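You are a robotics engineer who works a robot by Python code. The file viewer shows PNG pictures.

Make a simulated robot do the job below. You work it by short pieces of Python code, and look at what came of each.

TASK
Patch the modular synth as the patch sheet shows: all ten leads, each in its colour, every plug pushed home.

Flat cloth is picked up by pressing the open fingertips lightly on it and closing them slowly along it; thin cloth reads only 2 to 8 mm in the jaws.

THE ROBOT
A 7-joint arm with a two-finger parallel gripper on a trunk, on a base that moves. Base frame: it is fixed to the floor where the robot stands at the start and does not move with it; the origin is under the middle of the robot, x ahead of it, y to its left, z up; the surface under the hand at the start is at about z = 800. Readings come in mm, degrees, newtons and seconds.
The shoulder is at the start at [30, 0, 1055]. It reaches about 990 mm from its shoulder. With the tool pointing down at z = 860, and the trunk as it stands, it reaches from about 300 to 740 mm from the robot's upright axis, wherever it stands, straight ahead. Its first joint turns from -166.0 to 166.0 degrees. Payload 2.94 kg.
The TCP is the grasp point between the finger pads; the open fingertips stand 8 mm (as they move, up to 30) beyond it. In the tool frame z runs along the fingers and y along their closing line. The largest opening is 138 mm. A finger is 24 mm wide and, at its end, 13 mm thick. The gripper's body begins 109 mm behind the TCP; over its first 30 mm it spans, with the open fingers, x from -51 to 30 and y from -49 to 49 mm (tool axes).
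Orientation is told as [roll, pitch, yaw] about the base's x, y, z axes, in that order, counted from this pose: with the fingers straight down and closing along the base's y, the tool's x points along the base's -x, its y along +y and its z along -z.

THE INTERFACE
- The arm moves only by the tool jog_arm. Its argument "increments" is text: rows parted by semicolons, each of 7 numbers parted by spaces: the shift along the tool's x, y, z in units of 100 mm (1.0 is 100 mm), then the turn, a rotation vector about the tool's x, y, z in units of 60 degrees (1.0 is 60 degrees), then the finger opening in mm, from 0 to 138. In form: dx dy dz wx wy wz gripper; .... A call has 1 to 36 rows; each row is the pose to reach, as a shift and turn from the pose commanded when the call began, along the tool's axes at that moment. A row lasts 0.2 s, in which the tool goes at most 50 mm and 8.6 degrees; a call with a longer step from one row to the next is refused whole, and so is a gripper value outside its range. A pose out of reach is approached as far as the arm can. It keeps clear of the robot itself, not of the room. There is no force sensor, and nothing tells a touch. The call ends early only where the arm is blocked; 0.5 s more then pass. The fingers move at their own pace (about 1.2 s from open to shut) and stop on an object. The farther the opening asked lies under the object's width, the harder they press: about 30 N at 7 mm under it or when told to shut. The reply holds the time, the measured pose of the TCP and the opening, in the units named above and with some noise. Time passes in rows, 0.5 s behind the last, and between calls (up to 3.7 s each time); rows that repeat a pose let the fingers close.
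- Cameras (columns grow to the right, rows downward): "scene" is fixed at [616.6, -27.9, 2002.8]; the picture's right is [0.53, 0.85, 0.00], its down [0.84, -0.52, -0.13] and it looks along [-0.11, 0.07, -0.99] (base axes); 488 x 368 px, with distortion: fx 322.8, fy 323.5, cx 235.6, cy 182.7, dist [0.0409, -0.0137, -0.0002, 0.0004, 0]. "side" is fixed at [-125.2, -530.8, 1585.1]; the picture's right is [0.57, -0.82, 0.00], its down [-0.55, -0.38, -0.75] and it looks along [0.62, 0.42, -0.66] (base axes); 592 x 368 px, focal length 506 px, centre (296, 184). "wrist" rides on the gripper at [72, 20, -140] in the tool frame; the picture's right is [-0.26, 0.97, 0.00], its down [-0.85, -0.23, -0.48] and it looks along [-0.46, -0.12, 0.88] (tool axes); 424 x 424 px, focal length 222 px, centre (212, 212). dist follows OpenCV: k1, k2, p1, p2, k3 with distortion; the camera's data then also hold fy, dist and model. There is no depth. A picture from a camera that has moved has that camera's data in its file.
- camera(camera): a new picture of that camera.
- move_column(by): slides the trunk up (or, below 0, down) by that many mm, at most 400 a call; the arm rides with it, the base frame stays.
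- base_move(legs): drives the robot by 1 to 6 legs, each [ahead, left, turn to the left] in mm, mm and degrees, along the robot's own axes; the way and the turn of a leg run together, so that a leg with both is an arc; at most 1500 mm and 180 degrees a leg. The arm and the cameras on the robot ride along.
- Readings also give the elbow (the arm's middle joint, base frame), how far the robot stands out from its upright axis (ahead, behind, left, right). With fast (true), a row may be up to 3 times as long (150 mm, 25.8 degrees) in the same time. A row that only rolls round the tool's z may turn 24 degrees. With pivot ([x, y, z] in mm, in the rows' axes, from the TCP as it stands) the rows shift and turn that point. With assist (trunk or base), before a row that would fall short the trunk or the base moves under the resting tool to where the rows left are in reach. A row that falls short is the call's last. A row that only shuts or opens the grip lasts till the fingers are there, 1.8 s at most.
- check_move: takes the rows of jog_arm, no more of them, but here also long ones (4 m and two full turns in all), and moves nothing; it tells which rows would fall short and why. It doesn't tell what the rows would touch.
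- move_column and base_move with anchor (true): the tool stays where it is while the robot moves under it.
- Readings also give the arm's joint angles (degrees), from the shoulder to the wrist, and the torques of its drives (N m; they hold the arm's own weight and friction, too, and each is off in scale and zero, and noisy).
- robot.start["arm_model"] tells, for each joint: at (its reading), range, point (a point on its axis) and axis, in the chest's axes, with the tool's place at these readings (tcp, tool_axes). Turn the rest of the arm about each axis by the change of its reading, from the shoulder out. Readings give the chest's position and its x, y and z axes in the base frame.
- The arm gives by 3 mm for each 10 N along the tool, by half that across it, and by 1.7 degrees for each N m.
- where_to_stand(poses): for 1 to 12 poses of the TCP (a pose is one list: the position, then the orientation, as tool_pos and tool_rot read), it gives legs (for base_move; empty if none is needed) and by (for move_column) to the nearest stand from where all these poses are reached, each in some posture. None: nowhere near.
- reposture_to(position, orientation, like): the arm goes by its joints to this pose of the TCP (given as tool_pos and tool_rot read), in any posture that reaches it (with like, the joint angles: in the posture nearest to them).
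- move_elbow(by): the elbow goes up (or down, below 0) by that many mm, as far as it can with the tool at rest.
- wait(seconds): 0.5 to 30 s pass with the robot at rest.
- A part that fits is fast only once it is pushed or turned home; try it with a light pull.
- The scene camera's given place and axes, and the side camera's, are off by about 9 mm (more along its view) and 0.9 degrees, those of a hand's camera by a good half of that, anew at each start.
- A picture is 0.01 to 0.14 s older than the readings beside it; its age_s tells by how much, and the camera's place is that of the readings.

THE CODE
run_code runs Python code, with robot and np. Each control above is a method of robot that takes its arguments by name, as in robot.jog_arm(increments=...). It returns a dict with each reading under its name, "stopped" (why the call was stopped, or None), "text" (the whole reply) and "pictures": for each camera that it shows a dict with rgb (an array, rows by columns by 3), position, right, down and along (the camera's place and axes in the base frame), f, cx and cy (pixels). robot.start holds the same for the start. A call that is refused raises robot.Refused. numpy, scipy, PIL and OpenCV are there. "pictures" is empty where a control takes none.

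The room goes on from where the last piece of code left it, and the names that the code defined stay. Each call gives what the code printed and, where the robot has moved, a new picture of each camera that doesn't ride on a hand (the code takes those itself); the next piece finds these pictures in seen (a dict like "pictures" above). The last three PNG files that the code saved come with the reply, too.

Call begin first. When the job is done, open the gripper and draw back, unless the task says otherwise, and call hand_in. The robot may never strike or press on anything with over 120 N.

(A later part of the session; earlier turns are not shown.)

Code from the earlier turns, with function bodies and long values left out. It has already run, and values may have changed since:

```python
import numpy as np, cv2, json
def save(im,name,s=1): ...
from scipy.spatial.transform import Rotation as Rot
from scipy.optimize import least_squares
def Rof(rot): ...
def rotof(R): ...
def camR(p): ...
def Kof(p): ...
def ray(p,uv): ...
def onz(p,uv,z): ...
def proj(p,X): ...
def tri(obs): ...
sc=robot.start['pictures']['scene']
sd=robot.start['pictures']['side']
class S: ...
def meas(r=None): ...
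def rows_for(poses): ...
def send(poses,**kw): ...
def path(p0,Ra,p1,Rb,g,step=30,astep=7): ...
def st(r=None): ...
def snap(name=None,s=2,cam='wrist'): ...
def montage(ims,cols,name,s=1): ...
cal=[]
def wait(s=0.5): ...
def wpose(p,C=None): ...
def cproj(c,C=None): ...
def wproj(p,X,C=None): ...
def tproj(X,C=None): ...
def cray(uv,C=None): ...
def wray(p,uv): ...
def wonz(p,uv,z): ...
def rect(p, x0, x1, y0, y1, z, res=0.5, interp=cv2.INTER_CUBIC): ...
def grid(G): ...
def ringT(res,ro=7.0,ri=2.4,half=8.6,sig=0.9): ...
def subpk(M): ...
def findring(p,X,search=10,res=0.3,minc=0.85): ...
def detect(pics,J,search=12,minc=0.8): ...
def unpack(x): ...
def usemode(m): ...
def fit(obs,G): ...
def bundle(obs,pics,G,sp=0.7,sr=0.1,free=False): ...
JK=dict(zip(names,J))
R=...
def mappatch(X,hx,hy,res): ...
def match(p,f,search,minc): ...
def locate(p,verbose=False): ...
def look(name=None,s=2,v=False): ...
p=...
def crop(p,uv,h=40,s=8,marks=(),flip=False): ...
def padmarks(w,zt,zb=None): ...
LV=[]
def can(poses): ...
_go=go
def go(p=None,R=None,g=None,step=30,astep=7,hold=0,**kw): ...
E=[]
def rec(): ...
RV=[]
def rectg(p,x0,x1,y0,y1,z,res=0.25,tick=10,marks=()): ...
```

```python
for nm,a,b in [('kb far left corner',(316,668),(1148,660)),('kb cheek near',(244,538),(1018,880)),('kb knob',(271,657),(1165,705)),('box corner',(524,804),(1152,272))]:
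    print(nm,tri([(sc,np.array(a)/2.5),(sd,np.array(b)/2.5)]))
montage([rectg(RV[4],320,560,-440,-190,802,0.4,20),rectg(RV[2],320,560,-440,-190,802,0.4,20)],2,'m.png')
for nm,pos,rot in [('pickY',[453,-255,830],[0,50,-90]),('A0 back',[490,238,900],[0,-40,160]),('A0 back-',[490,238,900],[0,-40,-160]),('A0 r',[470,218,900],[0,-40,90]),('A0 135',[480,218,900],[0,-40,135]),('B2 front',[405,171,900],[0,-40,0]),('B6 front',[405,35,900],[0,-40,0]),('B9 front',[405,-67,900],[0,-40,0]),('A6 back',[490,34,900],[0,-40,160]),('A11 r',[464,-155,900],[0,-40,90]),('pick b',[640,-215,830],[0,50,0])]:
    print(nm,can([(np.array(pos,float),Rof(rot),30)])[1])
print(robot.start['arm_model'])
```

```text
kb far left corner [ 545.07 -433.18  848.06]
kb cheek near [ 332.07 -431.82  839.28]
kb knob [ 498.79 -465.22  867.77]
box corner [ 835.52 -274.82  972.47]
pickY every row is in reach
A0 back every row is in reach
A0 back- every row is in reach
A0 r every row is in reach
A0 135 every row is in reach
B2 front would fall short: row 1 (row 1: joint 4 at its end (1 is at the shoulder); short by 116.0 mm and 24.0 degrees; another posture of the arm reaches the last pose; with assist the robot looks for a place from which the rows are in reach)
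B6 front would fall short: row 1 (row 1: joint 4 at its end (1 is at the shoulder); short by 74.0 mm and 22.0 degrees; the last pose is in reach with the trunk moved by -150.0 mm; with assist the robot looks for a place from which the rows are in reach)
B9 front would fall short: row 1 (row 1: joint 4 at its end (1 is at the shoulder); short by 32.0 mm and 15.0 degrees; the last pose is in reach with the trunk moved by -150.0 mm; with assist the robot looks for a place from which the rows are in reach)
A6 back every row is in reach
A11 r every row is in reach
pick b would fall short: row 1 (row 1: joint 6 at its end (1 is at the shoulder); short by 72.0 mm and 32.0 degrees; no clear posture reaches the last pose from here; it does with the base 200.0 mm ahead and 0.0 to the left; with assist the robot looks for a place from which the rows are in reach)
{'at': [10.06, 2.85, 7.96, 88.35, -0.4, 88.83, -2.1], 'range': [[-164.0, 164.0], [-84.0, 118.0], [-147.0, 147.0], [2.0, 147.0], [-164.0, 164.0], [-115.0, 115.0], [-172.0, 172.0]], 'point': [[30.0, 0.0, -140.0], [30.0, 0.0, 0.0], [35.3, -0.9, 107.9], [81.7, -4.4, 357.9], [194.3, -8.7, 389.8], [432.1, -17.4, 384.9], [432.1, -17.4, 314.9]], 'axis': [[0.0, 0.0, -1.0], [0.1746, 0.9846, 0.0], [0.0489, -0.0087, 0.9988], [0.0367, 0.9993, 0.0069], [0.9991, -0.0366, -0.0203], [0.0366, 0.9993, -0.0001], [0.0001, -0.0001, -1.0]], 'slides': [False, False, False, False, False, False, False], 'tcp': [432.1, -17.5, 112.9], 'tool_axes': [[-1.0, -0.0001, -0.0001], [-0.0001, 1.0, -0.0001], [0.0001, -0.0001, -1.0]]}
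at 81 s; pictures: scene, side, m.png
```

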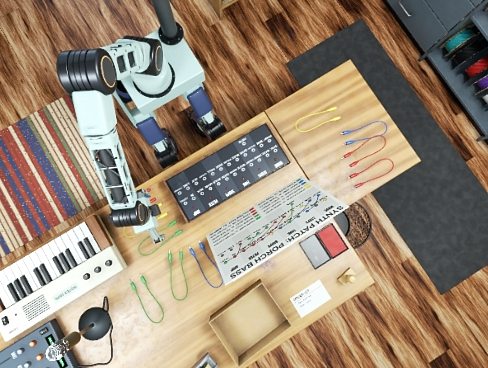

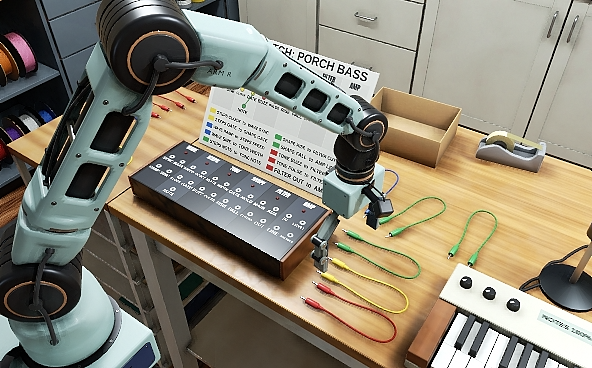

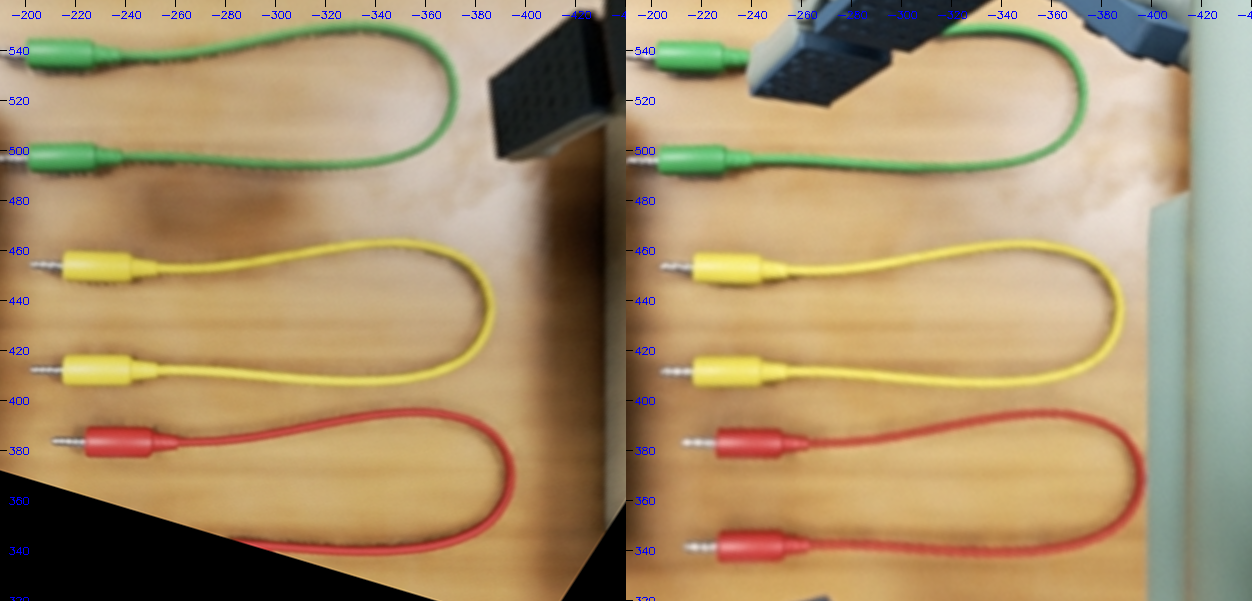

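```python
RB=5.8; ZT=800.
def colness(rgb,col):
    f=rgb.astype(np.float32);r,g,b=f[...,0],f[...,1],f[...,2];s=r+g+b+30
    if col=='r': v=((r-np.maximum(g,b))/s-0.13)/0.14
    elif col=='g': v=((g-np.maximum(r,b))/s-0.0)/0.13
    elif col=='b': v=((b-np.maximum(r,g))/s-0.05)/0.15
    elif col=='y': v=((g-b-1.5*np.abs(r-g))/s-0.02)/0.15
    return np.clip(v,0,1)
ANG=np.linspace(0,2*np.pi,24,endpoint=False)
def circ(c,d,r):
    a=np.cross(d,[0.3,0.5,0.8]);a/=np.linalg.norm(a);b=np.cross(d,a)
    return c+r*(np.outer(np.cos(ANG),a)+np.outer(np.sin(ANG),b))
PARTS=dict(body=[(0,RB),(-24.5,RB),(-26,RB-1.2)],relief=[(-26,3.8),(-36,2.8)],cable=[(-36,1.8),(-42,1.8)],pin=[(0,1.75),(13,1.75),(14,0.8)])
def hull(pr,F,d,part):
    P=pr(np.vstack([circ(F+s*d,d,r) for s,r in PARTS[part]]))
    return cv2.convexHull(P.astype(np.float32))[:,0].astype(float)
def outline(pr,F,d,col=(255,255,255)):
    out=[]
    for k in('body','relief','pin'):
        h=hull(pr,F,d,k);out.append((np.vstack([h,h[:1]]),col))
    return out
def sdf(h,UV):
    e=np.roll(h,-1,0)-h;L=np.hypot(*e.T);k=L>1e-4;h=h[k];e=e[k]/L[k,None];n=np.c_[e[:,1],-e[:,0]]
    if ((h.mean(0)-h)*n).sum(1).mean()>0: n=-n
    return (UV@n.T-(h*n).sum(1)).max(1)
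def soft(pr,F,d,UV,parts=('body','relief','cable'),sig=0.55):
    s=np.min([sdf(hull(pr,F,d,k),UV) for k in parts],0);return 1/(1+np.exp(np.clip(s/sig,-30,30)))
def dirv(yaw,el=0):
    y,e=np.radians([yaw,el]);return np.array([np.cos(y)*np.cos(e),np.sin(y)*np.cos(e),np.sin(e)])
def plugT(res,ang):
    n=int(34/res);g=np.arange(n,-n-1,-1)*res;X,Y=np.meshgrid(g,g,indexing='ij');d=dirv(ang)
    s=X*d[0]+Y*d[1]-13;t=np.abs(-X*d[1]+Y*d[0])
    m=((s<0)&(s>-26)&(t<RB))|((s<=-26)&(s>-36)&(t<3.3))|((s<=-36)&(s>-44)&(t<1.8))
    w=(s<8)&(s>-42)&(t<11)
    return (m*w-0.7*(w&~m)).astype(np.float32)/m.sum()
def findplug(p,col,near,z,rad=25,yaws=None):
    res=0.8;h=round((rad+34)/res)*res
    c=colness(rect(p,near[0]-h,near[0]+h,near[1]-h,near[1]+h,z,res),col);best=(-9,)
    for a in (np.arange(-180,180,6) if yaws is None else yaws):
        T=plugT(res,a);M=cv2.matchTemplate(c,T,cv2.TM_CCORR);i,j=np.unravel_index(M.argmax(),M.shape);n=T.shape[0]//2
        if M[i,j]>best[0]: best=(M[i,j],np.array([near[0]+h-(i+n)*res,near[1]+h-(j+n)*res,z])+13*dirv(a),a)
    return best
def fitplug(pics,col,F,yaw,el=0,freez=False,freeel=False,zs=None):
    dat=[]
    for p in pics:
        pr=(lambda p:(lambda X:wproj(p,X)))(p);d=dirv(yaw,el)
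        V,U=np.mgrid[:424,:424];UV=np.c_[U.ravel(),V.ravel()].astype(float)
        c0=pr(F-15*d);UV=UV[np.hypot(*(UV-c0).T)<70]
        s=np.minimum(sdf(hull(pr,F,d,'body'),UV),sdf(hull(pr,F,d,'relief'),UV));UV=UV[s<4]
        dat.append((pr,UV,colness(p['rgb'],col)[UV[:,1].astype(int),UV[:,0].astype(int)]))
    def un(x): return F+[x[0],x[1],x[3]*freez],dirv(yaw+x[2],el+x[4]*freeel)
    def res(x):
        Fx,dx=un(x);return np.r_[np.concatenate([soft(pr,Fx,dx,UV)-c for pr,UV,c in dat]),x[3]*0.05,x[4]*0.01]
    s=least_squares(res,np.zeros(5),loss='soft_l1',f_scale=0.3,diff_step=None,jac=lambda x:np.array([(res(x+e*0.03)-res(x-e*0.03))/0.06 for e in np.eye(5)]).T);x=s.x
    return un(x)[0],yaw+x[2],el+x[4]*freeel,np.sqrt((s.fun**2).mean())
def showplug(p,F,d,h=36,s=8):
    pr=lambda X:wproj(p,X);return crop(p,pr(F-10*d),h,s,outline(pr,F,d))
for col,near in(('y',(453,-230)),('y',(412,-230)),('r',(384,-240))):
    b=findplug(RV[4],col,near,805.8,10);print(b);print(fitplug(RV,col,b[1],b[2],0,True,True))
A=50.
def pickpose(F,yaw,zs,a=None,back=18.5,gap=0.5):
    a=a or A;R=Rof([0,a,yaw+180]);d=dirv(yaw)
    Cn=np.array([F[0],F[1],zs+gap])-back*d
    return Cn-R@np.array([-11,0,29.]),R
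b=findplug(RV[4],'y',(453,-230),805.8,10);F,yaw,el,e=fitplug(RV,'y',b[1],b[2])
P,R=pickpose(F,yaw,ZT);print(P,rotof(R))
go([450,-260,920],[0,0,0],g=30)
go(P+[0,0,70],R,hold=1);go(P+[0,0,25],hold=2);st()
p=snap();save(p['rgb'],'w.png',2);save(showplug(p,F,dirv(yaw)),'c.png')
```

```text
Traceback (most recent call last):
  File "code16", line 59, in <module>
    b=findplug(RV[4],col,near,805.8,10);print(b);print(fitplug(RV,col,b[1],b[2],0,True,True))
  File "code16", line 40, in findplug
    T=plugT(res,a);M=cv2.matchTemplate(c,T,cv2.TM_CCORR);i,j=np.unravel_index(M.argmax(),M.shape);n=T.shape[0]//2
                     ~~~~~~~~~~~~~~~~~^^^^^^^^^^^^^^^^^^
cv2.error: OpenCV(4.12.0) /io/opencv/modules/imgproc/src/templmatch.cpp:1168: error: (-215:Assertion failed) (depth == CV_8U || depth == CV_32F) && type == _templ.type() && _img.dims() <= 2 in function 'matchTemplate'
at 81 s; pictures: none, as the robot has not moved
```

```python
_plugT=plugT
def plugT(res,ang): return _plugT(res,ang).astype(np.float32)
for col,near in(('y',(453,-230)),('y',(412,-230)),('r',(384,-240))):
    b=findplug(RV[4],col,near,805.8,10);print(b);print(fitplug(RV,col,b[1],b[2],0,True,True))
A=50.
def pickpose(F,yaw,zs,a=None,back=18.5,gap=0.5):
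    a=a or A;R=Rof([0,a,yaw+180]);d=dirv(yaw)
    Cn=np.array([F[0],F[1],zs+gap])-back*d
    return Cn-R@np.array([-11,0,29.]),R
b=findplug(RV[4],'y',(453,-230),805.8,10);F,yaw,el,e=fitplug(RV,'y',b[1],b[2])
P,R=pickpose(F,yaw,ZT);print(P,rotof(R))
assert abs(yaw-90)<10
go([450,-260,920],[0,0,0],g=30)
go(P+[0,0,70],R,hold=1);go(P+[0,0,25],hold=2);st()
p=snap();save(p['rgb'],'w.png',2);save(showplug(p,F,dirv(yaw)),'c.png')
```

```text
(np.float32(0.8015357), array([ 453. , -216.2,  805.8]), np.int64(90))
(array([ 453.69, -217.82,  803.27]), np.float64(87.60998259391424), np.float64(1.4852883469466212), np.float64(0.15256442369359394))
(np.float32(0.7802402), array([ 412.8, -216.2,  805.8]), np.int64(90))
(array([ 412.13, -217.58,  802.54]), np.float64(89.74708194593707), np.float64(-0.07564187900658838), np.float64(0.15409902851922785))
(np.float32(0.8565654), array([ 384.8, -224.6,  805.8]), np.int64(90))
(array([ 383.81, -226.23,  803.82]), np.float64(88.50541526264472), np.float64(4.806134023997019), np.float64(0.18326920981128786))
[ 451.61 -251.83  827.57] [  0.    50.   -92.73]
t 87.7 pos [ 451.4 -252.5  853.4] rot [ -0.3  50.1 -92.7] w 29.4 | err [-0.21 -0.67  0.83] [0.11 0.19 0.26] | q [41.2, 58.6, -12.1, 70.3, 40.5, 95.6, 28.6]
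at 88 s; pictures: scene, side, w.png, c.png
```

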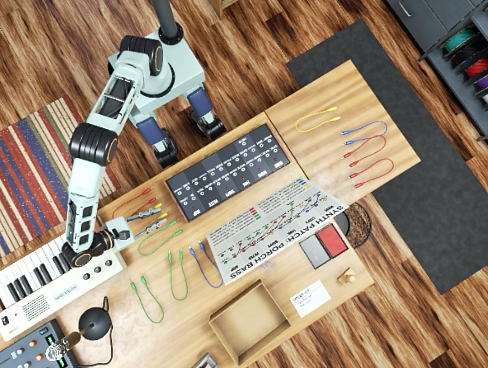

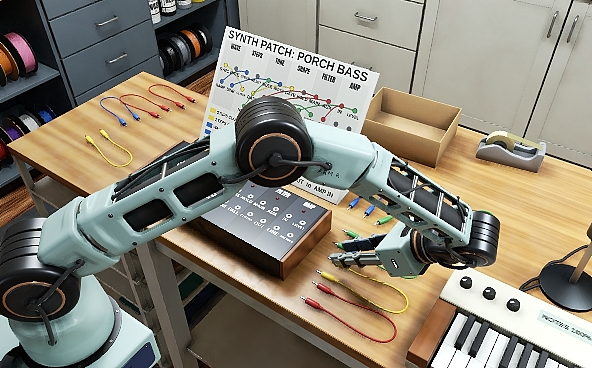

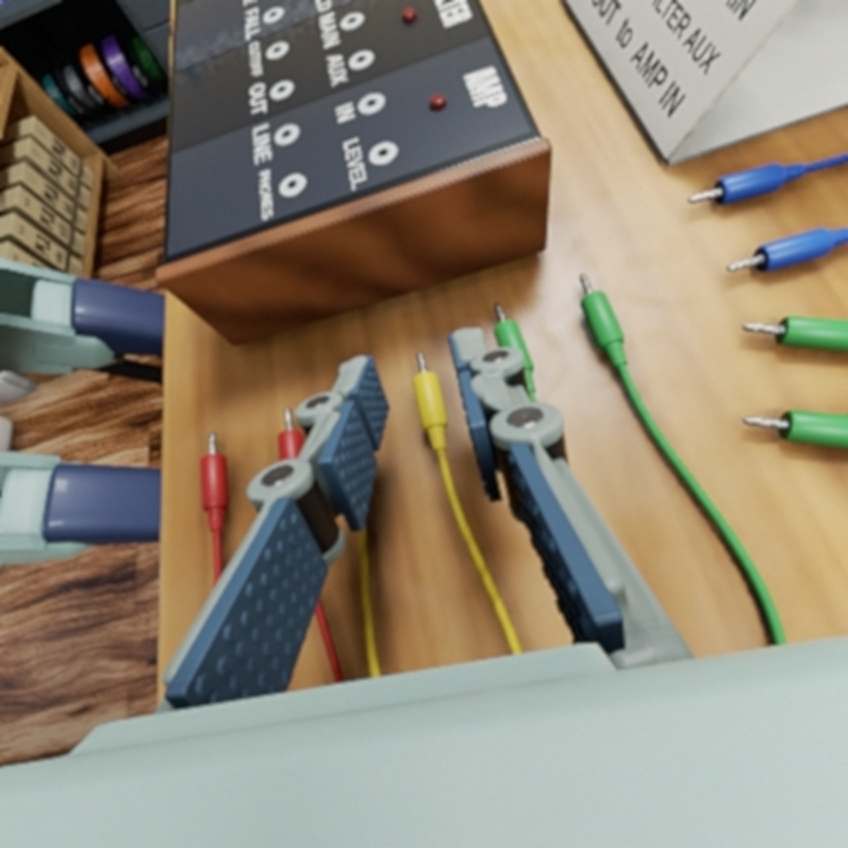

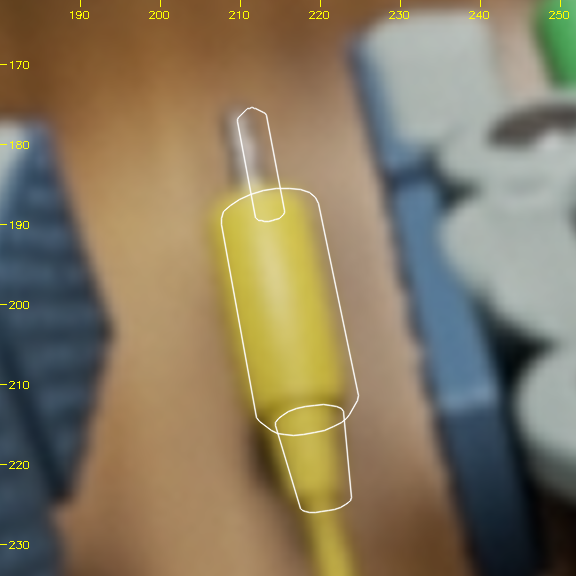

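```python
AM=robot.start['arm_model'];Q0=np.array(AM['at']);AP=np.array(AM['point'],float);AX=np.array(AM['axis'],float);AX/=np.linalg.norm(AX,axis=1)[:,None];QR=np.array(AM['range'])
TCP0=np.array(AM['tcp']);TAX=np.array(AM['tool_axes']).T
def fk(q):
    R=np.eye(3);t=np.zeros(3);P=[];Ax=[]
    for i in range(7):
        P.append(R@AP[i]+t);Ax.append(R@AX[i])
        Ri=Rot.from_rotvec(AX[i]*np.radians(q[i]-Q0[i])).as_matrix()
        t=R@(AP[i]-Ri@AP[i])+t;R=R@Ri
    return R@TCP0+t,R@TAX,np.array(P),np.array(Ax)
def chest(r=None):
    r=r or S.last;return np.array(r['chest position']),np.array(r['chest axes']).T
def force(r,r0,pt=(0,0,35)):
    p,R,P,Ax=fk(r['joint angles']);X=p+R@np.array(pt);Jv=np.cross(Ax,X-P)/1000
    dt=np.array(r['joint torques'])-np.array(r0['joint torques']);w=np.array([1,0.6,1,1,2.5,2.5,2.5])
    return chest(r)[1]@(-np.linalg.lstsq(Jv*w[:,None],dt*w,rcond=None)[0])
print(fk(S.last['joint angles'])[0]+chest()[0],meas()[0])
go(P+[0,0,8],g=24,hold=2);p=look(v=True);r0=S.last
hov=[p]
for dz in(6,4,3,2,1,0,-1,-2):
    go(P+[0,0,dz]);p=look();hov.append(p)
    print(dz,'vis',p['tp']-P,'read',p['tpr']-P,'F',force(S.last,r0),S.last['joint torques'],p['loc'] and p['loc'][0])
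    if p['tp'][2]-S.p[2]>2.2: break
save(showplug(hov[0],F,dirv(yaw)),'c.png')
```

```text
[ 451.89 -251.29  853.09] [ 451.4 -252.5  853.4]
locate n 17 res 0.10 corr [-0.88  0.65 -0.31  0.02  0.01 -0.01]
6 vis [ 1.12 -0.22  4.69] read [ 1.19 -1.27  5.23] F [ 0.34 -0.11 -0.41] [-0.77, -24.66, -0.87, -7.68, 0.95, 1.92, -0.07] 16
4 vis [0.31 0.45 3.58] read [ 0.79 -0.17  3.13] F [-0.09 -0.15  0.01] [-0.89, -25.8, -0.73, -7.06, 1.02, 1.68, -0.12] 15
3 vis [0.19 0.34 2.67] read [ 0.29 -0.87  2.63] F [-0.02  0.3  -0.39] [-0.52, -24.97, -0.66, -7.8, 0.99, 1.77, -0.1] 15
2 vis [0.79 1.14 2.62] read [0.79 1.13 2.83] F [ 0.1  -0.35  0.06] [-1.02, -25.87, -0.73, -6.95, 0.96, 1.72, -0.06] 15
1 vis [0.88 1.12 1.61] read [ 0.79 -0.77  1.33] F [ 0.01 -0.15 -0.11] [-0.94, -25.14, -0.89, -7.41, 1.02, 1.78, -0.15] 15
0 vis [0.39 0.43 1.58] read [ 0.59 -0.07  1.33] F [ 0.49 -0.18 -0.16] [-0.95, -24.75, -1.24, -7.38, 0.93, 1.89, -0.13] 15
-1 vis [0.08 0.21 0.59] read [-0.61 -1.47  0.03] F [-0.09  0.28  1.5 ] [-0.32, -23.87, -0.81, -7.44, 0.87, 1.38, -0.11] 15
-2 vis [0.12 0.21 0.57] read [-0.61 -1.47  0.03] F [-0.79 -1.45  4.14] [-1.53, -23.43, -0.66, -6.37, 0.94, 0.99, -0.07] 15
at 92 s; pictures: scene, side, c.png
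```

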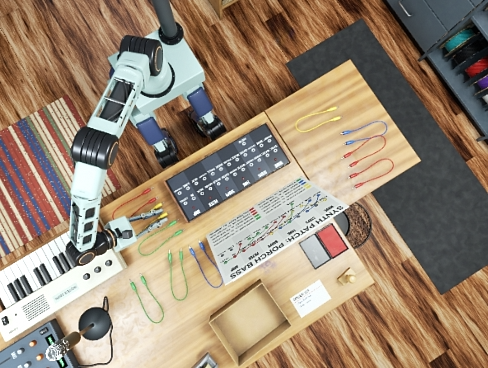

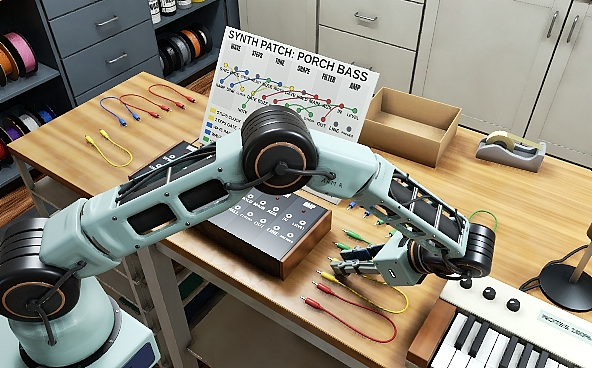

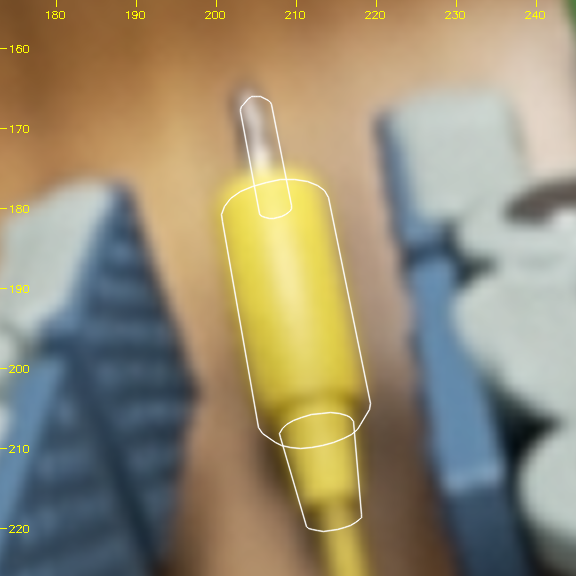

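```python
def soft(pr,F,d,UV,parts=('body','relief','cable'),sig=0.55,dil=0):
    s=np.min([sdf(hull(pr,F,d,k),UV) for k in parts],0)-dil;return 1/(1+np.exp(np.clip(s/sig,-30,30)))
def numjac(res,h=0.03):
    return lambda x:np.array([(res(x+e*h)-res(x-e*h))/(2*h) for e in np.eye(len(x))]).T
def fitplug(pics,col,F,yaw,el=0,freez=False,freeel=False):
    dat=[];n=len(pics)
    for p in pics:
        pr=(lambda p:(lambda X:wproj(p,X)))(p);d=dirv(yaw,el)
        V,U=np.mgrid[:424,:424];UV=np.c_[U.ravel(),V.ravel()].astype(float)
        c0=pr(F-15*d);UV=UV[np.hypot(*(UV-c0).T)<70]
        s=np.minimum(sdf(hull(pr,F,d,'body'),UV),sdf(hull(pr,F,d,'relief'),UV));UV=UV[s<4]
        dat.append((pr,UV,colness(p['rgb'],col)[UV[:,1].astype(int),UV[:,0].astype(int)]))
    def un(x): return F+[x[0],x[1],x[3]*freez],dirv(yaw+x[2],el+x[4]*freeel)
    def res(x):
        Fx,dx=un(x);return np.r_[np.concatenate([soft(pr,Fx,dx,UV,dil=x[5+i])-c for i,(pr,UV,c) in enumerate(dat)]),x[3]*0.05,x[4]*0.01,x[5:]*0.1]
    s=least_squares(res,np.zeros(5+n),loss='soft_l1',f_scale=0.3,jac=numjac(res),max_nfev=25);x=s.x
    return un(x)[0],yaw+x[2],el+x[4]*freeel,np.sqrt((s.fun**2).mean()),x[5:]
for col,near in(('y',(453,-230)),('y',(412,-230)),('r',(384,-240)),('r',(342,-240)),('g',(497,-215))):
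    b=findplug(RV[1],col,near,805.8,10);print(fitplug(RV,col,b[1],b[2],0,True,False))
go(P+[0,0,-0.3]);pre=look();print(force(S.last,r0))
f=fitplug([pre],'y',F,yaw);print(f);print('tool',pre['tR'].T@(f[0]-pre['tp']),pre['tR'].T@dirv(f[1]))
Ft=pre['tR'].T@(f[0]-pre['tp']);dt=pre['tR'].T@dirv(f[1])
go(g=14,hold=1);go(g=0,hold=3);st();print(force(S.last,r0))
post=look();print(post['tp']-pre['tp'])
Ft0=Ft*[1,0,1];dt0=dt*[1,0,1]
montage([crop(pre,(208,185),36,8,outline(tproj,Ft,dt)),crop(post,(208,185),36,8,outline(tproj,Ft0,dt0)),crop(post,(208,185),36,8)],3,'c.png')
```

```text
(array([ 453.73, -217.87,  802.9 ]), np.float64(87.35775396606488), np.float64(0.0), np.float64(0.14874689001539068), array([-0.01,  0.07,  0.15, -0.27,  0.15, -0.29]))
(array([ 412.14, -217.57,  802.54]), np.float64(89.69948811700804), np.float64(0.0), np.float64(0.15198819891196155), array([ 0.09, -0.21,  0.09, -0.1 ,  0.21, -0.04]))
(array([ 383.55, -226.04,  801.93]), np.float64(89.16012389531885), np.float64(0.0), np.float64(0.1721743555554095), array([ 0.29,  0.68,  0.18, -0.09,  0.36,  0.05]))
(array([ 342.06, -227.01,  802.26]), np.float64(90.87202342098689), np.float64(0.0), np.float64(0.18081770942035963), array([0.45, 0.58, 0.44, 0.35, 0.  , 0.35]))
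(array([ 496.24, -203.72,  802.58]), np.float64(90.42514567246641), np.float64(0.0), np.float64(0.15058527328961982), array([-0.08, -0.13, -0.09, -0.15, -0.1 , -0.17]))
[0.39 0.15 0.86]
(array([ 452.58, -216.86,  805.8 ]), np.float64(88.62686054484605), np.float64(0.0), np.float64(0.13133561177589348), array([-0.16]))
tool [ 5.2  -0.85 41.01] [ 0.64 -0.02  0.77]
t 95.0 pos [ 451.  -253.3  827.6] rot [ -0.1  50.  -92.8] w 11.5 | err [-0.61 -1.47  0.33] [0.   0.06 0.01] | q [41.5, 60.9, -11.8, 70.2, 40.8, 93.5, 27.5]
[ 0.23 -0.08 -0.3 ]
[-0.02 -0.02 -0.07]
at 95 s; pictures: scene, side, c.png
```

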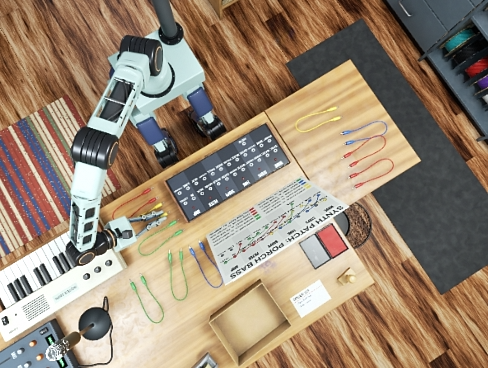

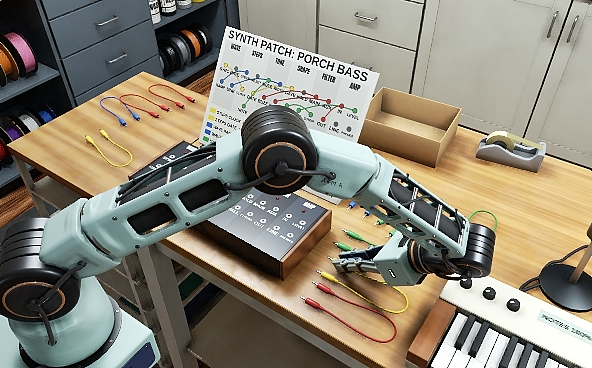

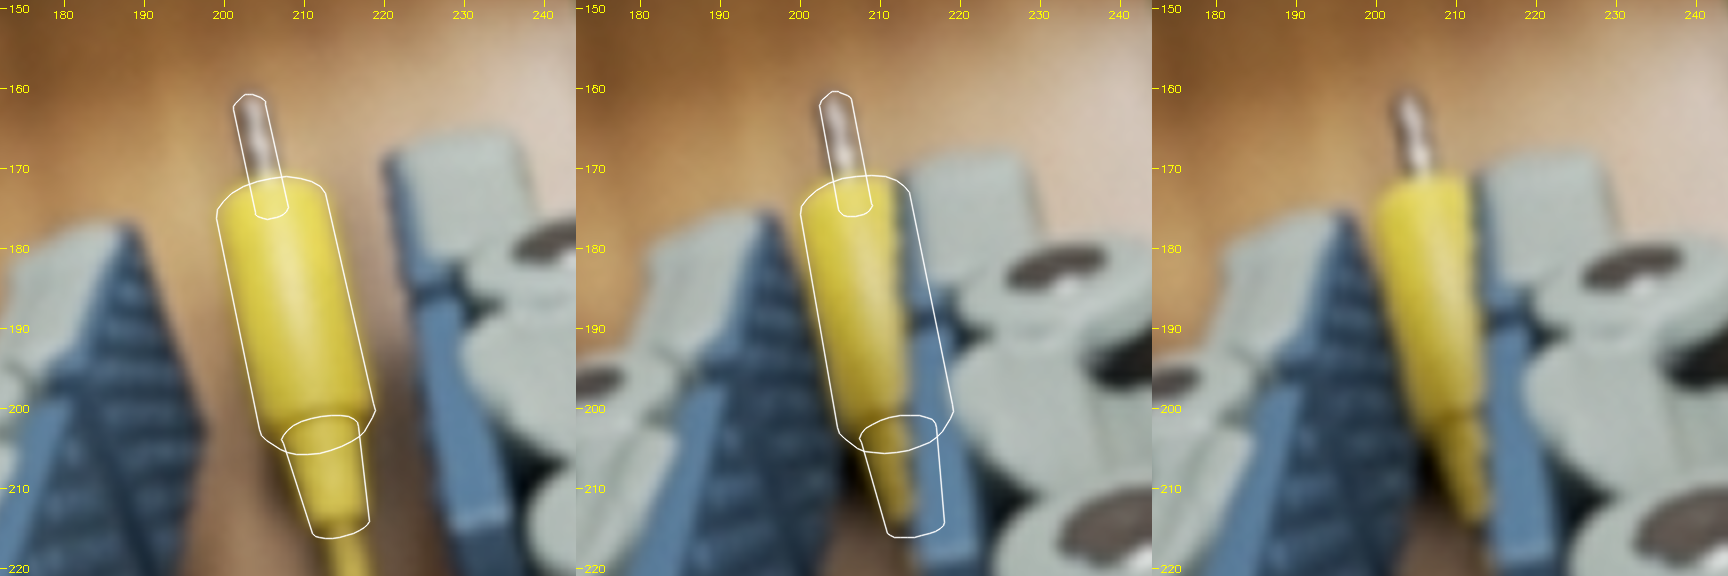

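```python
for c in RV: print(locate(c))
LP=[cal[2],cal[3],cal[14],pre,RV[2],RV[5],RV[4],RV[1],RV[0],RV[3]]
for col,near,ids in(('g',(537,-215),[0,1,2,3,4,5,6,7,8]),('r',(342,-240),[0,1,2,3,4,5,6,7,8,9]),('r',(384,-240),[0,1,2,4,5,6,7,8,9]),('y',(412,-230),[0,1,2,4,5,6,7,8,9])):
    b=findplug(RV[1],col,near,805.8,10);print(fitplug([LP[i] for i in ids],col,b[1],b[2],0,True,False))
montage([rectg(c,320,560,-270,-180,803.5,0.4,20) for c in LP[:8]],8,'m.png')
```

```text
None
None
(5, np.float64(0.10989736970928565), array([-0.26,  1.74, -0.05,  0.01, -0.  ,  0.01]))
None
None
(16, np.float64(0.061750492809274554), array([-0.07,  1.07,  0.51,  0.03, -0.02,  0.03]))
(array([ 536.38, -202.25,  804.8 ]), np.float64(88.39744654875707), np.float64(0.0), np.float64(0.15695977935966104), array([-1.16, -0.27, -5.34, -0.11, -0.15, -0.23, -0.08, -0.25, -0.15]))
(array([ 342.86, -226.6 ,  805.27]), np.float64(91.02984444825903), np.float64(0.0), np.float64(0.19552582110722583), array([-0.26,  0.  , -0.63,  0.68,  0.35,  0.25, -0.  ,  0.52,  0.36,  0.18]))
(array([ 383.71, -226.07,  803.37]), np.float64(89.19668494900849), np.float64(0.0), np.float64(0.19651094471432573), array([-0.68, -0.34, -3.1 ,  0.14, -0.  ,  0.36,  0.62,  0.26, -0.17]))
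(array([ 412.12, -217.71,  804.07]), np.float64(89.70901910330497), np.float64(0.0), np.float64(0.16589784726072215), array([-0.76, -0.64, -4.05,  0.07, -0.08,  0.18, -0.29,  0.06, -0.18]))
at 95 s; pictures: m.png
```

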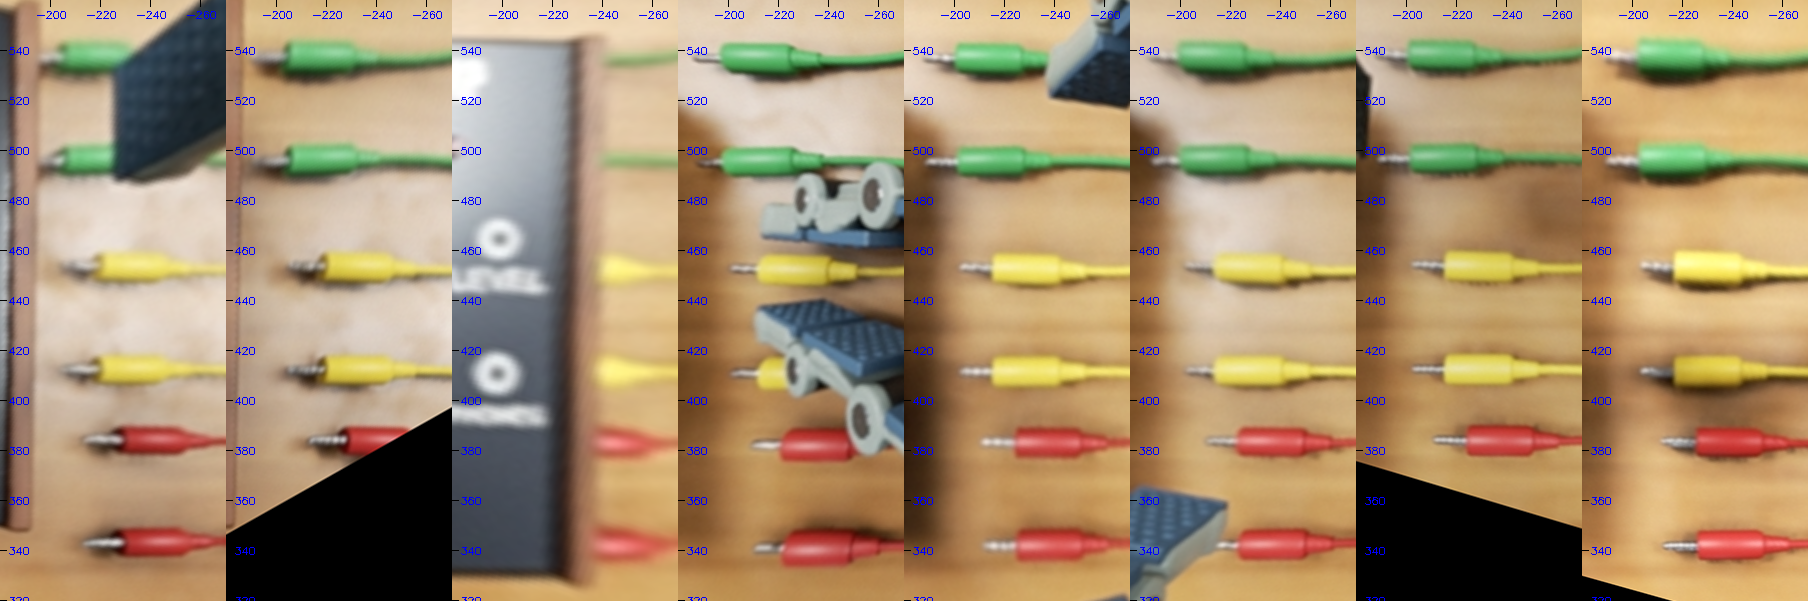

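```python
go(S.p+[0,0,60],step=15,hold=1);a=look();st()
go(S.p+[0,0,90],[0,0,-90],step=15,astep=5,hold=1);b=look();st()
montage([crop(q,(208,185),36,8,outline(tproj,Ft0,dt0)) for q in (post,a,b)],3,'c.png')
save(b['rgb'],'w.png',2)
def sidecrop(X,h=80,s=5,cam='side'):
    p=snap(cam=cam);return crop(p,proj(p,X)[0],h,s)
save(sidecrop(S.p-[0,0,60]),'s.png')
```

```text
t 96.3 pos [ 452.2 -251.1  889.4] rot [ -0.1  50.  -92.8] w 11.5 | err [0.59 0.73 2.13] [0.   0.06 0.01] | q [40.4, 54.9, -13.5, 71.1, 41.0, 98.1, 29.9]
t 98.9 pos [ 452.4 -252.6  977.6] rot [  0.   -0.1 -89.8] w 11.5 | err [ 0.79 -0.77  0.33] [-0.1 -0.   0.2] | q [9.8, 23.5, -27.2, 95.4, 11.6, 63.9, 49.7]
at 99 s; pictures: scene, side, c.png, w.png, s.png
```

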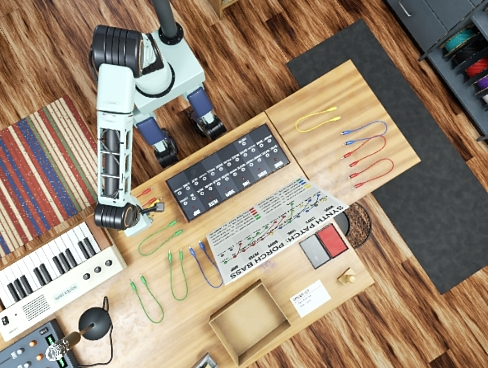

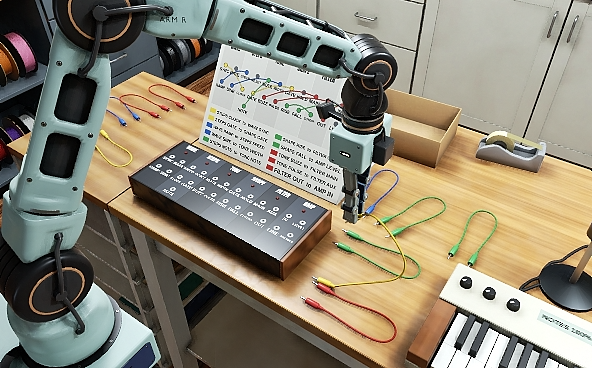

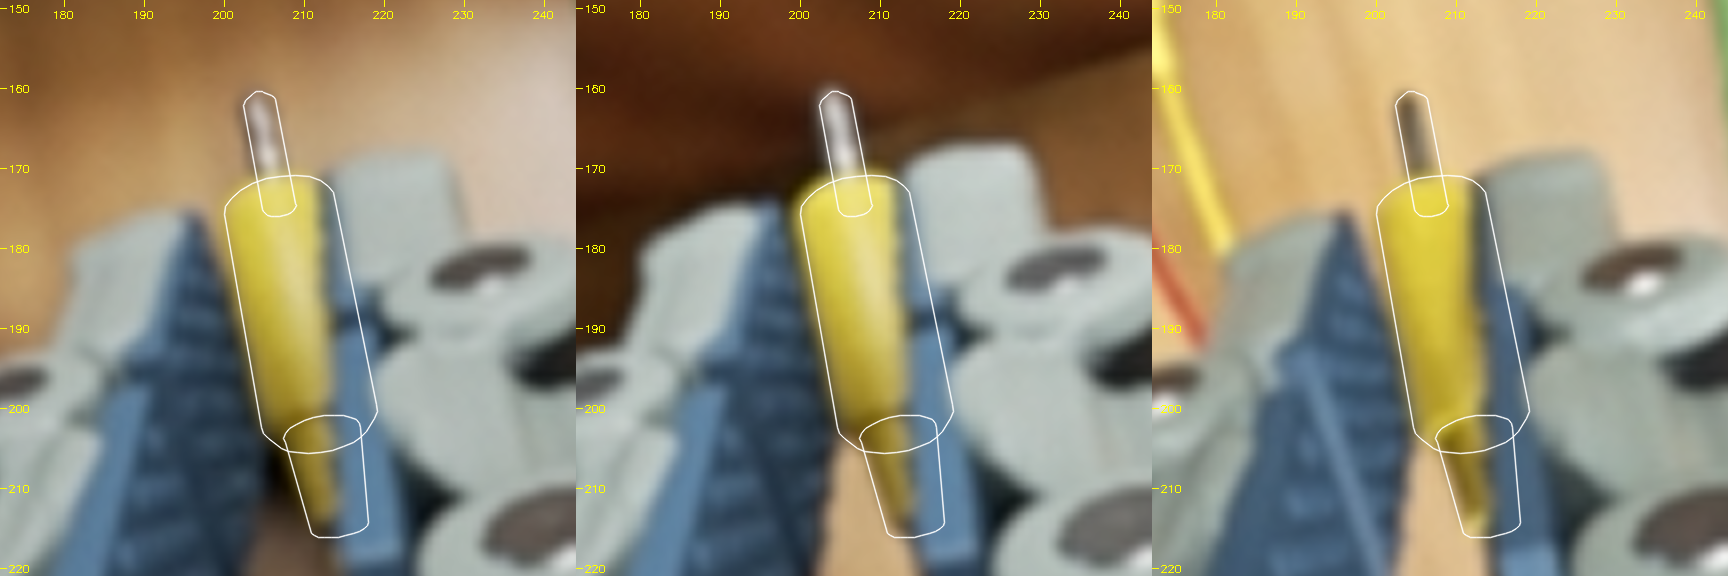

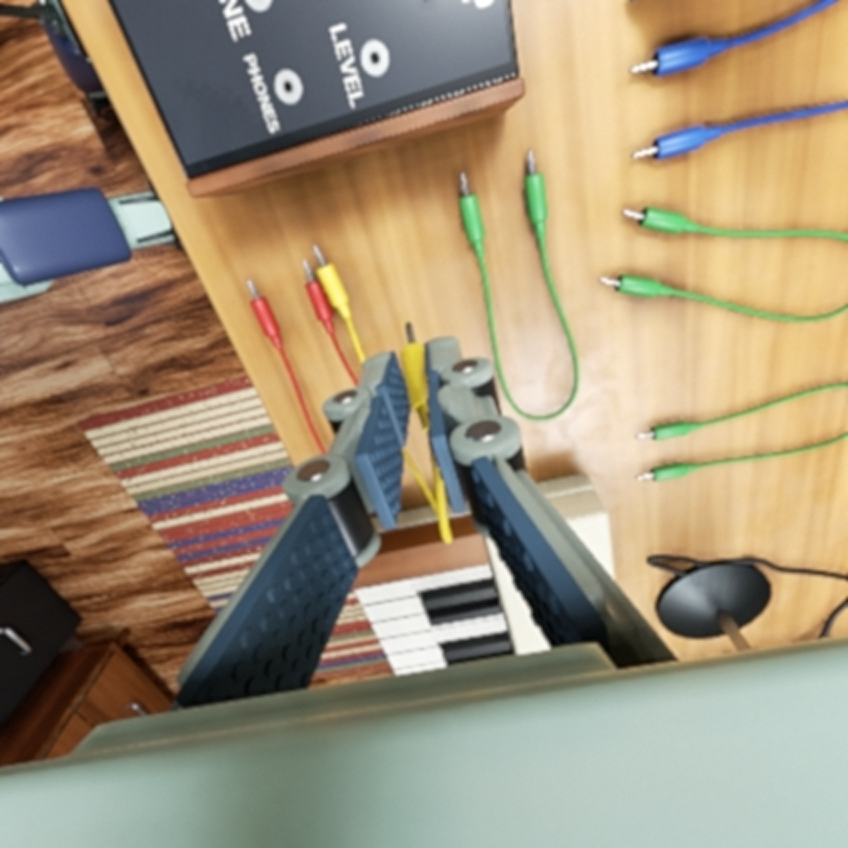

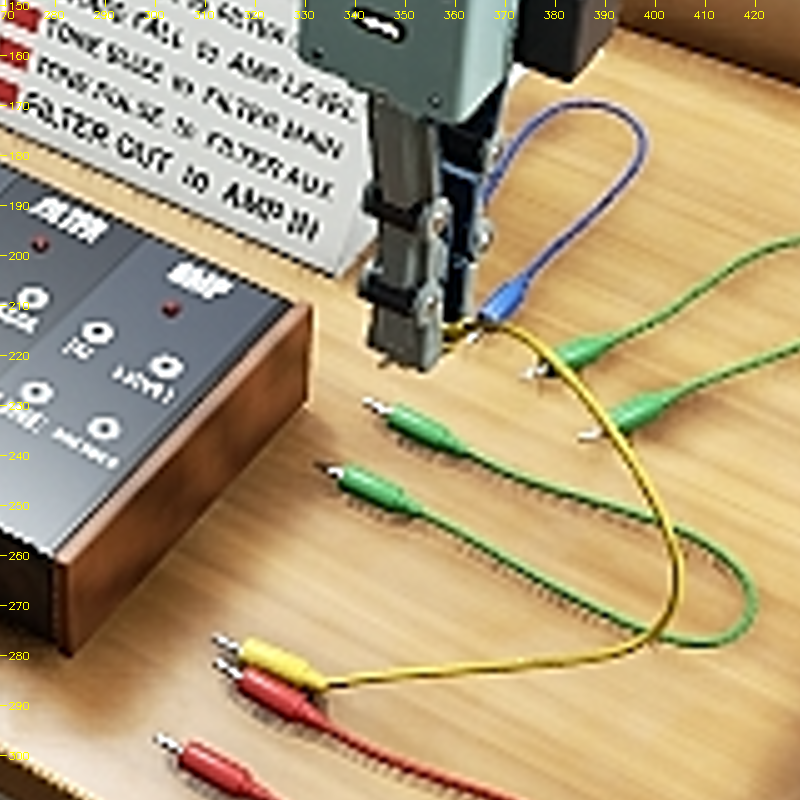

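```python
go([452,-250,1080],[0,0,-90],step=15,hold=1)
s1=snap(cam='side')
go([452,-250,1150],[0,-40,-90],step=15,astep=5,hold=1);st()
s2=snap(cam='side');wait(2);s3=snap(cam='side');b=snap()
montage([crop(s,proj(s,[452,-260,1020])[0],130,2) for s in(s1,s2,s3)],3,'s.png')
save(b['rgb'],'w.png',2)
```

```text
t 103.7 pos [ 452.4 -249.4 1149.3] rot [  0.  -40.2 -89.8] w 11.5 | err [ 0.4  0.6 -0.7] [-0.2 -0.   0.2] | q [-15.5, 8.3, -28.5, 96.5, -37.4, 70.6, 88.4]
at 106 s; pictures: scene, side, s.png, w.png
```

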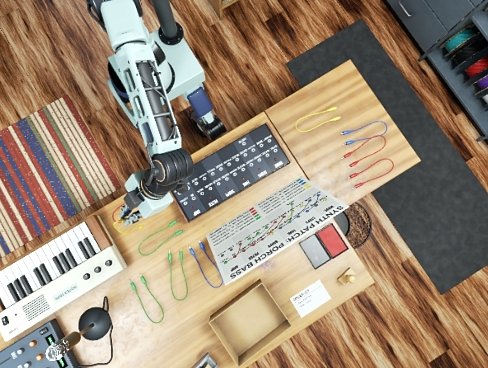

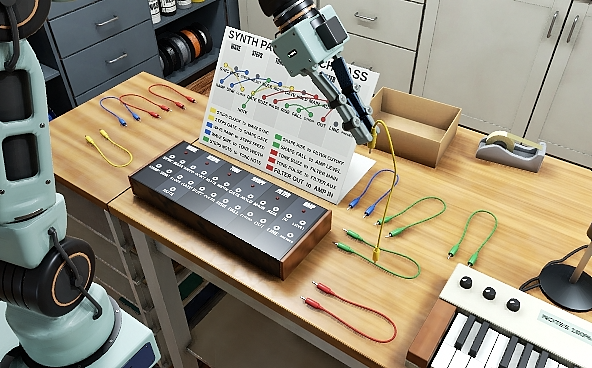

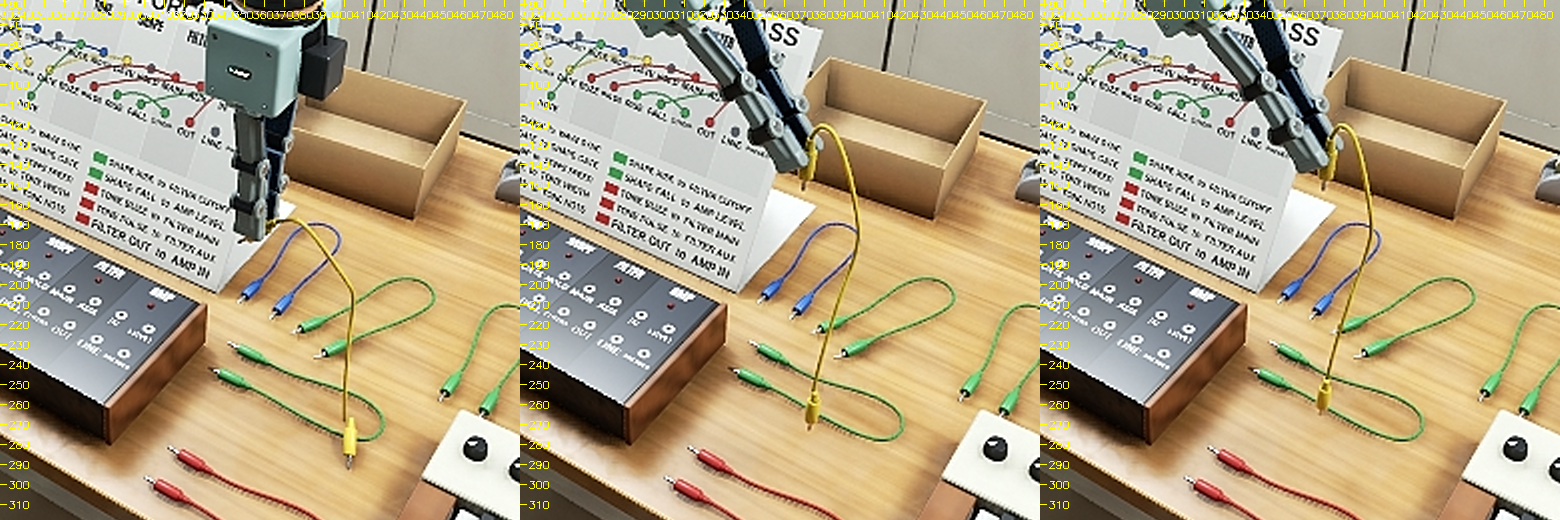

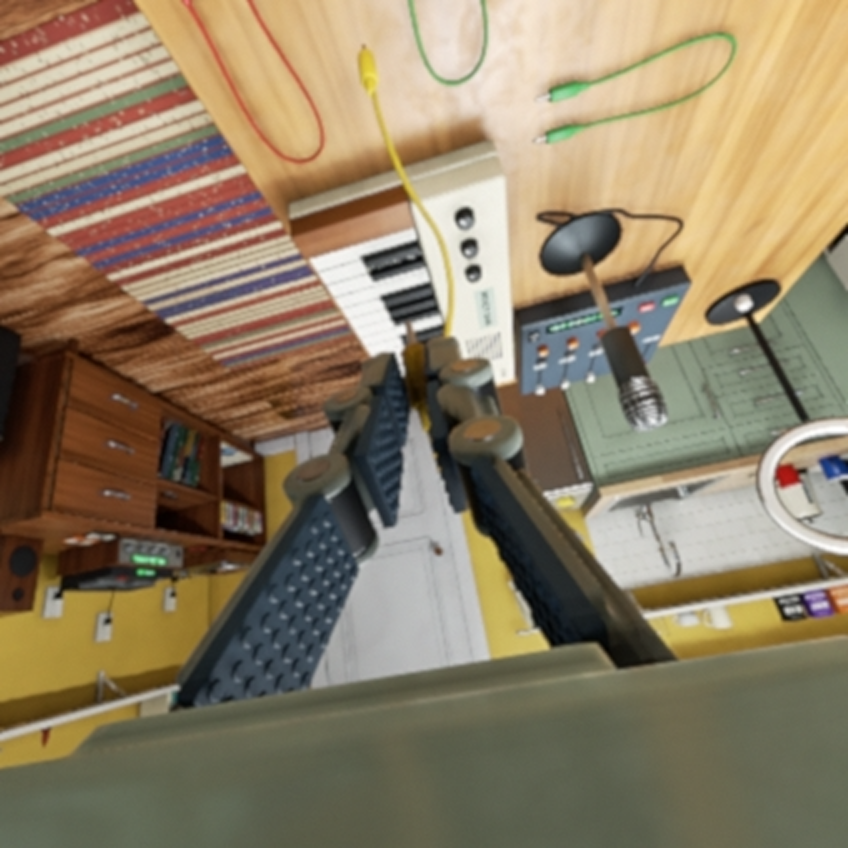

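```python
def tri2(obs):
    A_=np.zeros((3,3));b_=np.zeros(3)
    for p,uv in obs:
        o,d=wray(p,uv) if p.get('cam')=='wrist' else (p['position'],ray(p,uv))
        M=np.eye(3)-np.outer(d,d);A_+=M;b_+=M@o
    return np.linalg.solve(A_,b_)
H=dict(F=Ft0+[0,-0.4,0],d=dt0/np.linalg.norm(dt0),col='y')
def tipt(): return H['F']+14*H['d']
def insR(yaw):
    t=np.degrees(np.arctan2(H['d'][0],H['d'][2]));return Rof([0,-t,yaw])
def tcp_for_tip(X,R): return np.asarray(X,float)-R@tipt()
def tipnow(p=None):
    return (p['tp']+p['tR']@tipt()) if p else S.p+S.R@tipt()
hang=tri2([(b,(184,34)),(s3,(376,257))]);print(hang,tipnow(),hang-tipnow())
def gotip(X,R=None,**kw):
    R=S.R if R is None else R;return go(tcp_for_tip(X,R),R,**kw)
def curve(pts,R1=None,step=12,g=None,hold=1,tip=True):
    pts=np.array([tipnow() if tip else S.p]+[list(q) for q in pts],float);s=np.r_[0,np.cumsum(np.linalg.norm(np.diff(pts,axis=0),axis=1))]
    R1=S.R if R1 is None else R1;w=Rot.from_matrix(S.R.T@R1).as_rotvec();n=int(max(np.ceil(s[-1]/step),np.degrees(np.linalg.norm(w))/6,1));out=[]
    for k in range(1,n+1):
        X=np.array([np.interp(s[-1]*k/n,s,pts[:,i]) for i in range(3)]);R=S.R@Rot.from_rotvec(w*k/n).as_matrix()
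        out.append((tcp_for_tip(X,R) if tip else X,R,S.g if g is None else g))
    ok,t=can([out[i] for i in np.unique(np.linspace(0,n-1,min(n,12)).round().astype(int))])
    if not ok: raise RuntimeError(t)
    return send(out+[out[-1]]*hold)
R=insR(-90);print(rotof(R))
curve([[445,-100,1130],[445,20,1130]],R,step=20);wait(2)
s1=snap(cam='side')
curve([[445,20,1090],[448,70,1050],[455,140,990]],R)
s2=snap(cam='side')
curve([[462,200,930],JK['A0']+[0,0,25]],R);p=look(v=True);print(tipnow(p)-JK['A0'])
s3=snap(cam='side')
montage([crop(s,proj(s,[452,100,920])[0],130,2) for s in(s1,s2,s3)],3,'s.png')
save(p['rgb'],'w.png',2)
def handview(p,jack=None,h=30,s=10,ol=True):
    m=outline(tproj,H['F'],H['d'],(255,0,255)) if ol else []
    if jack is not None and ol:
        X=JK[jack];m+=[(wproj(p,np.vstack([circ(X,np.array([0,0,1.]),6.5)]*2)[:25]),(0,255,255)),(wproj(p,X),(0,255,255))]
    return crop(p,tproj(tipt())+[0,5],h,s,m)
montage([handview(p,'A0'),handview(p,ol=False)],2,'c.png')
```

```text
[ 455.96 -305.77  868.22] [ 451.6  -272.38 1101.25] [   4.36  -33.39 -233.03]
[  0.   -39.98 -90.  ]
locate n 16 res 0.10 corr [ 1.51 -0.72  0.6  -0.05 -0.03 -0.05]
[ 0.49 -0.84 24.24]
at 123 s; pictures: scene, side, s.png, w.png, c.png
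```

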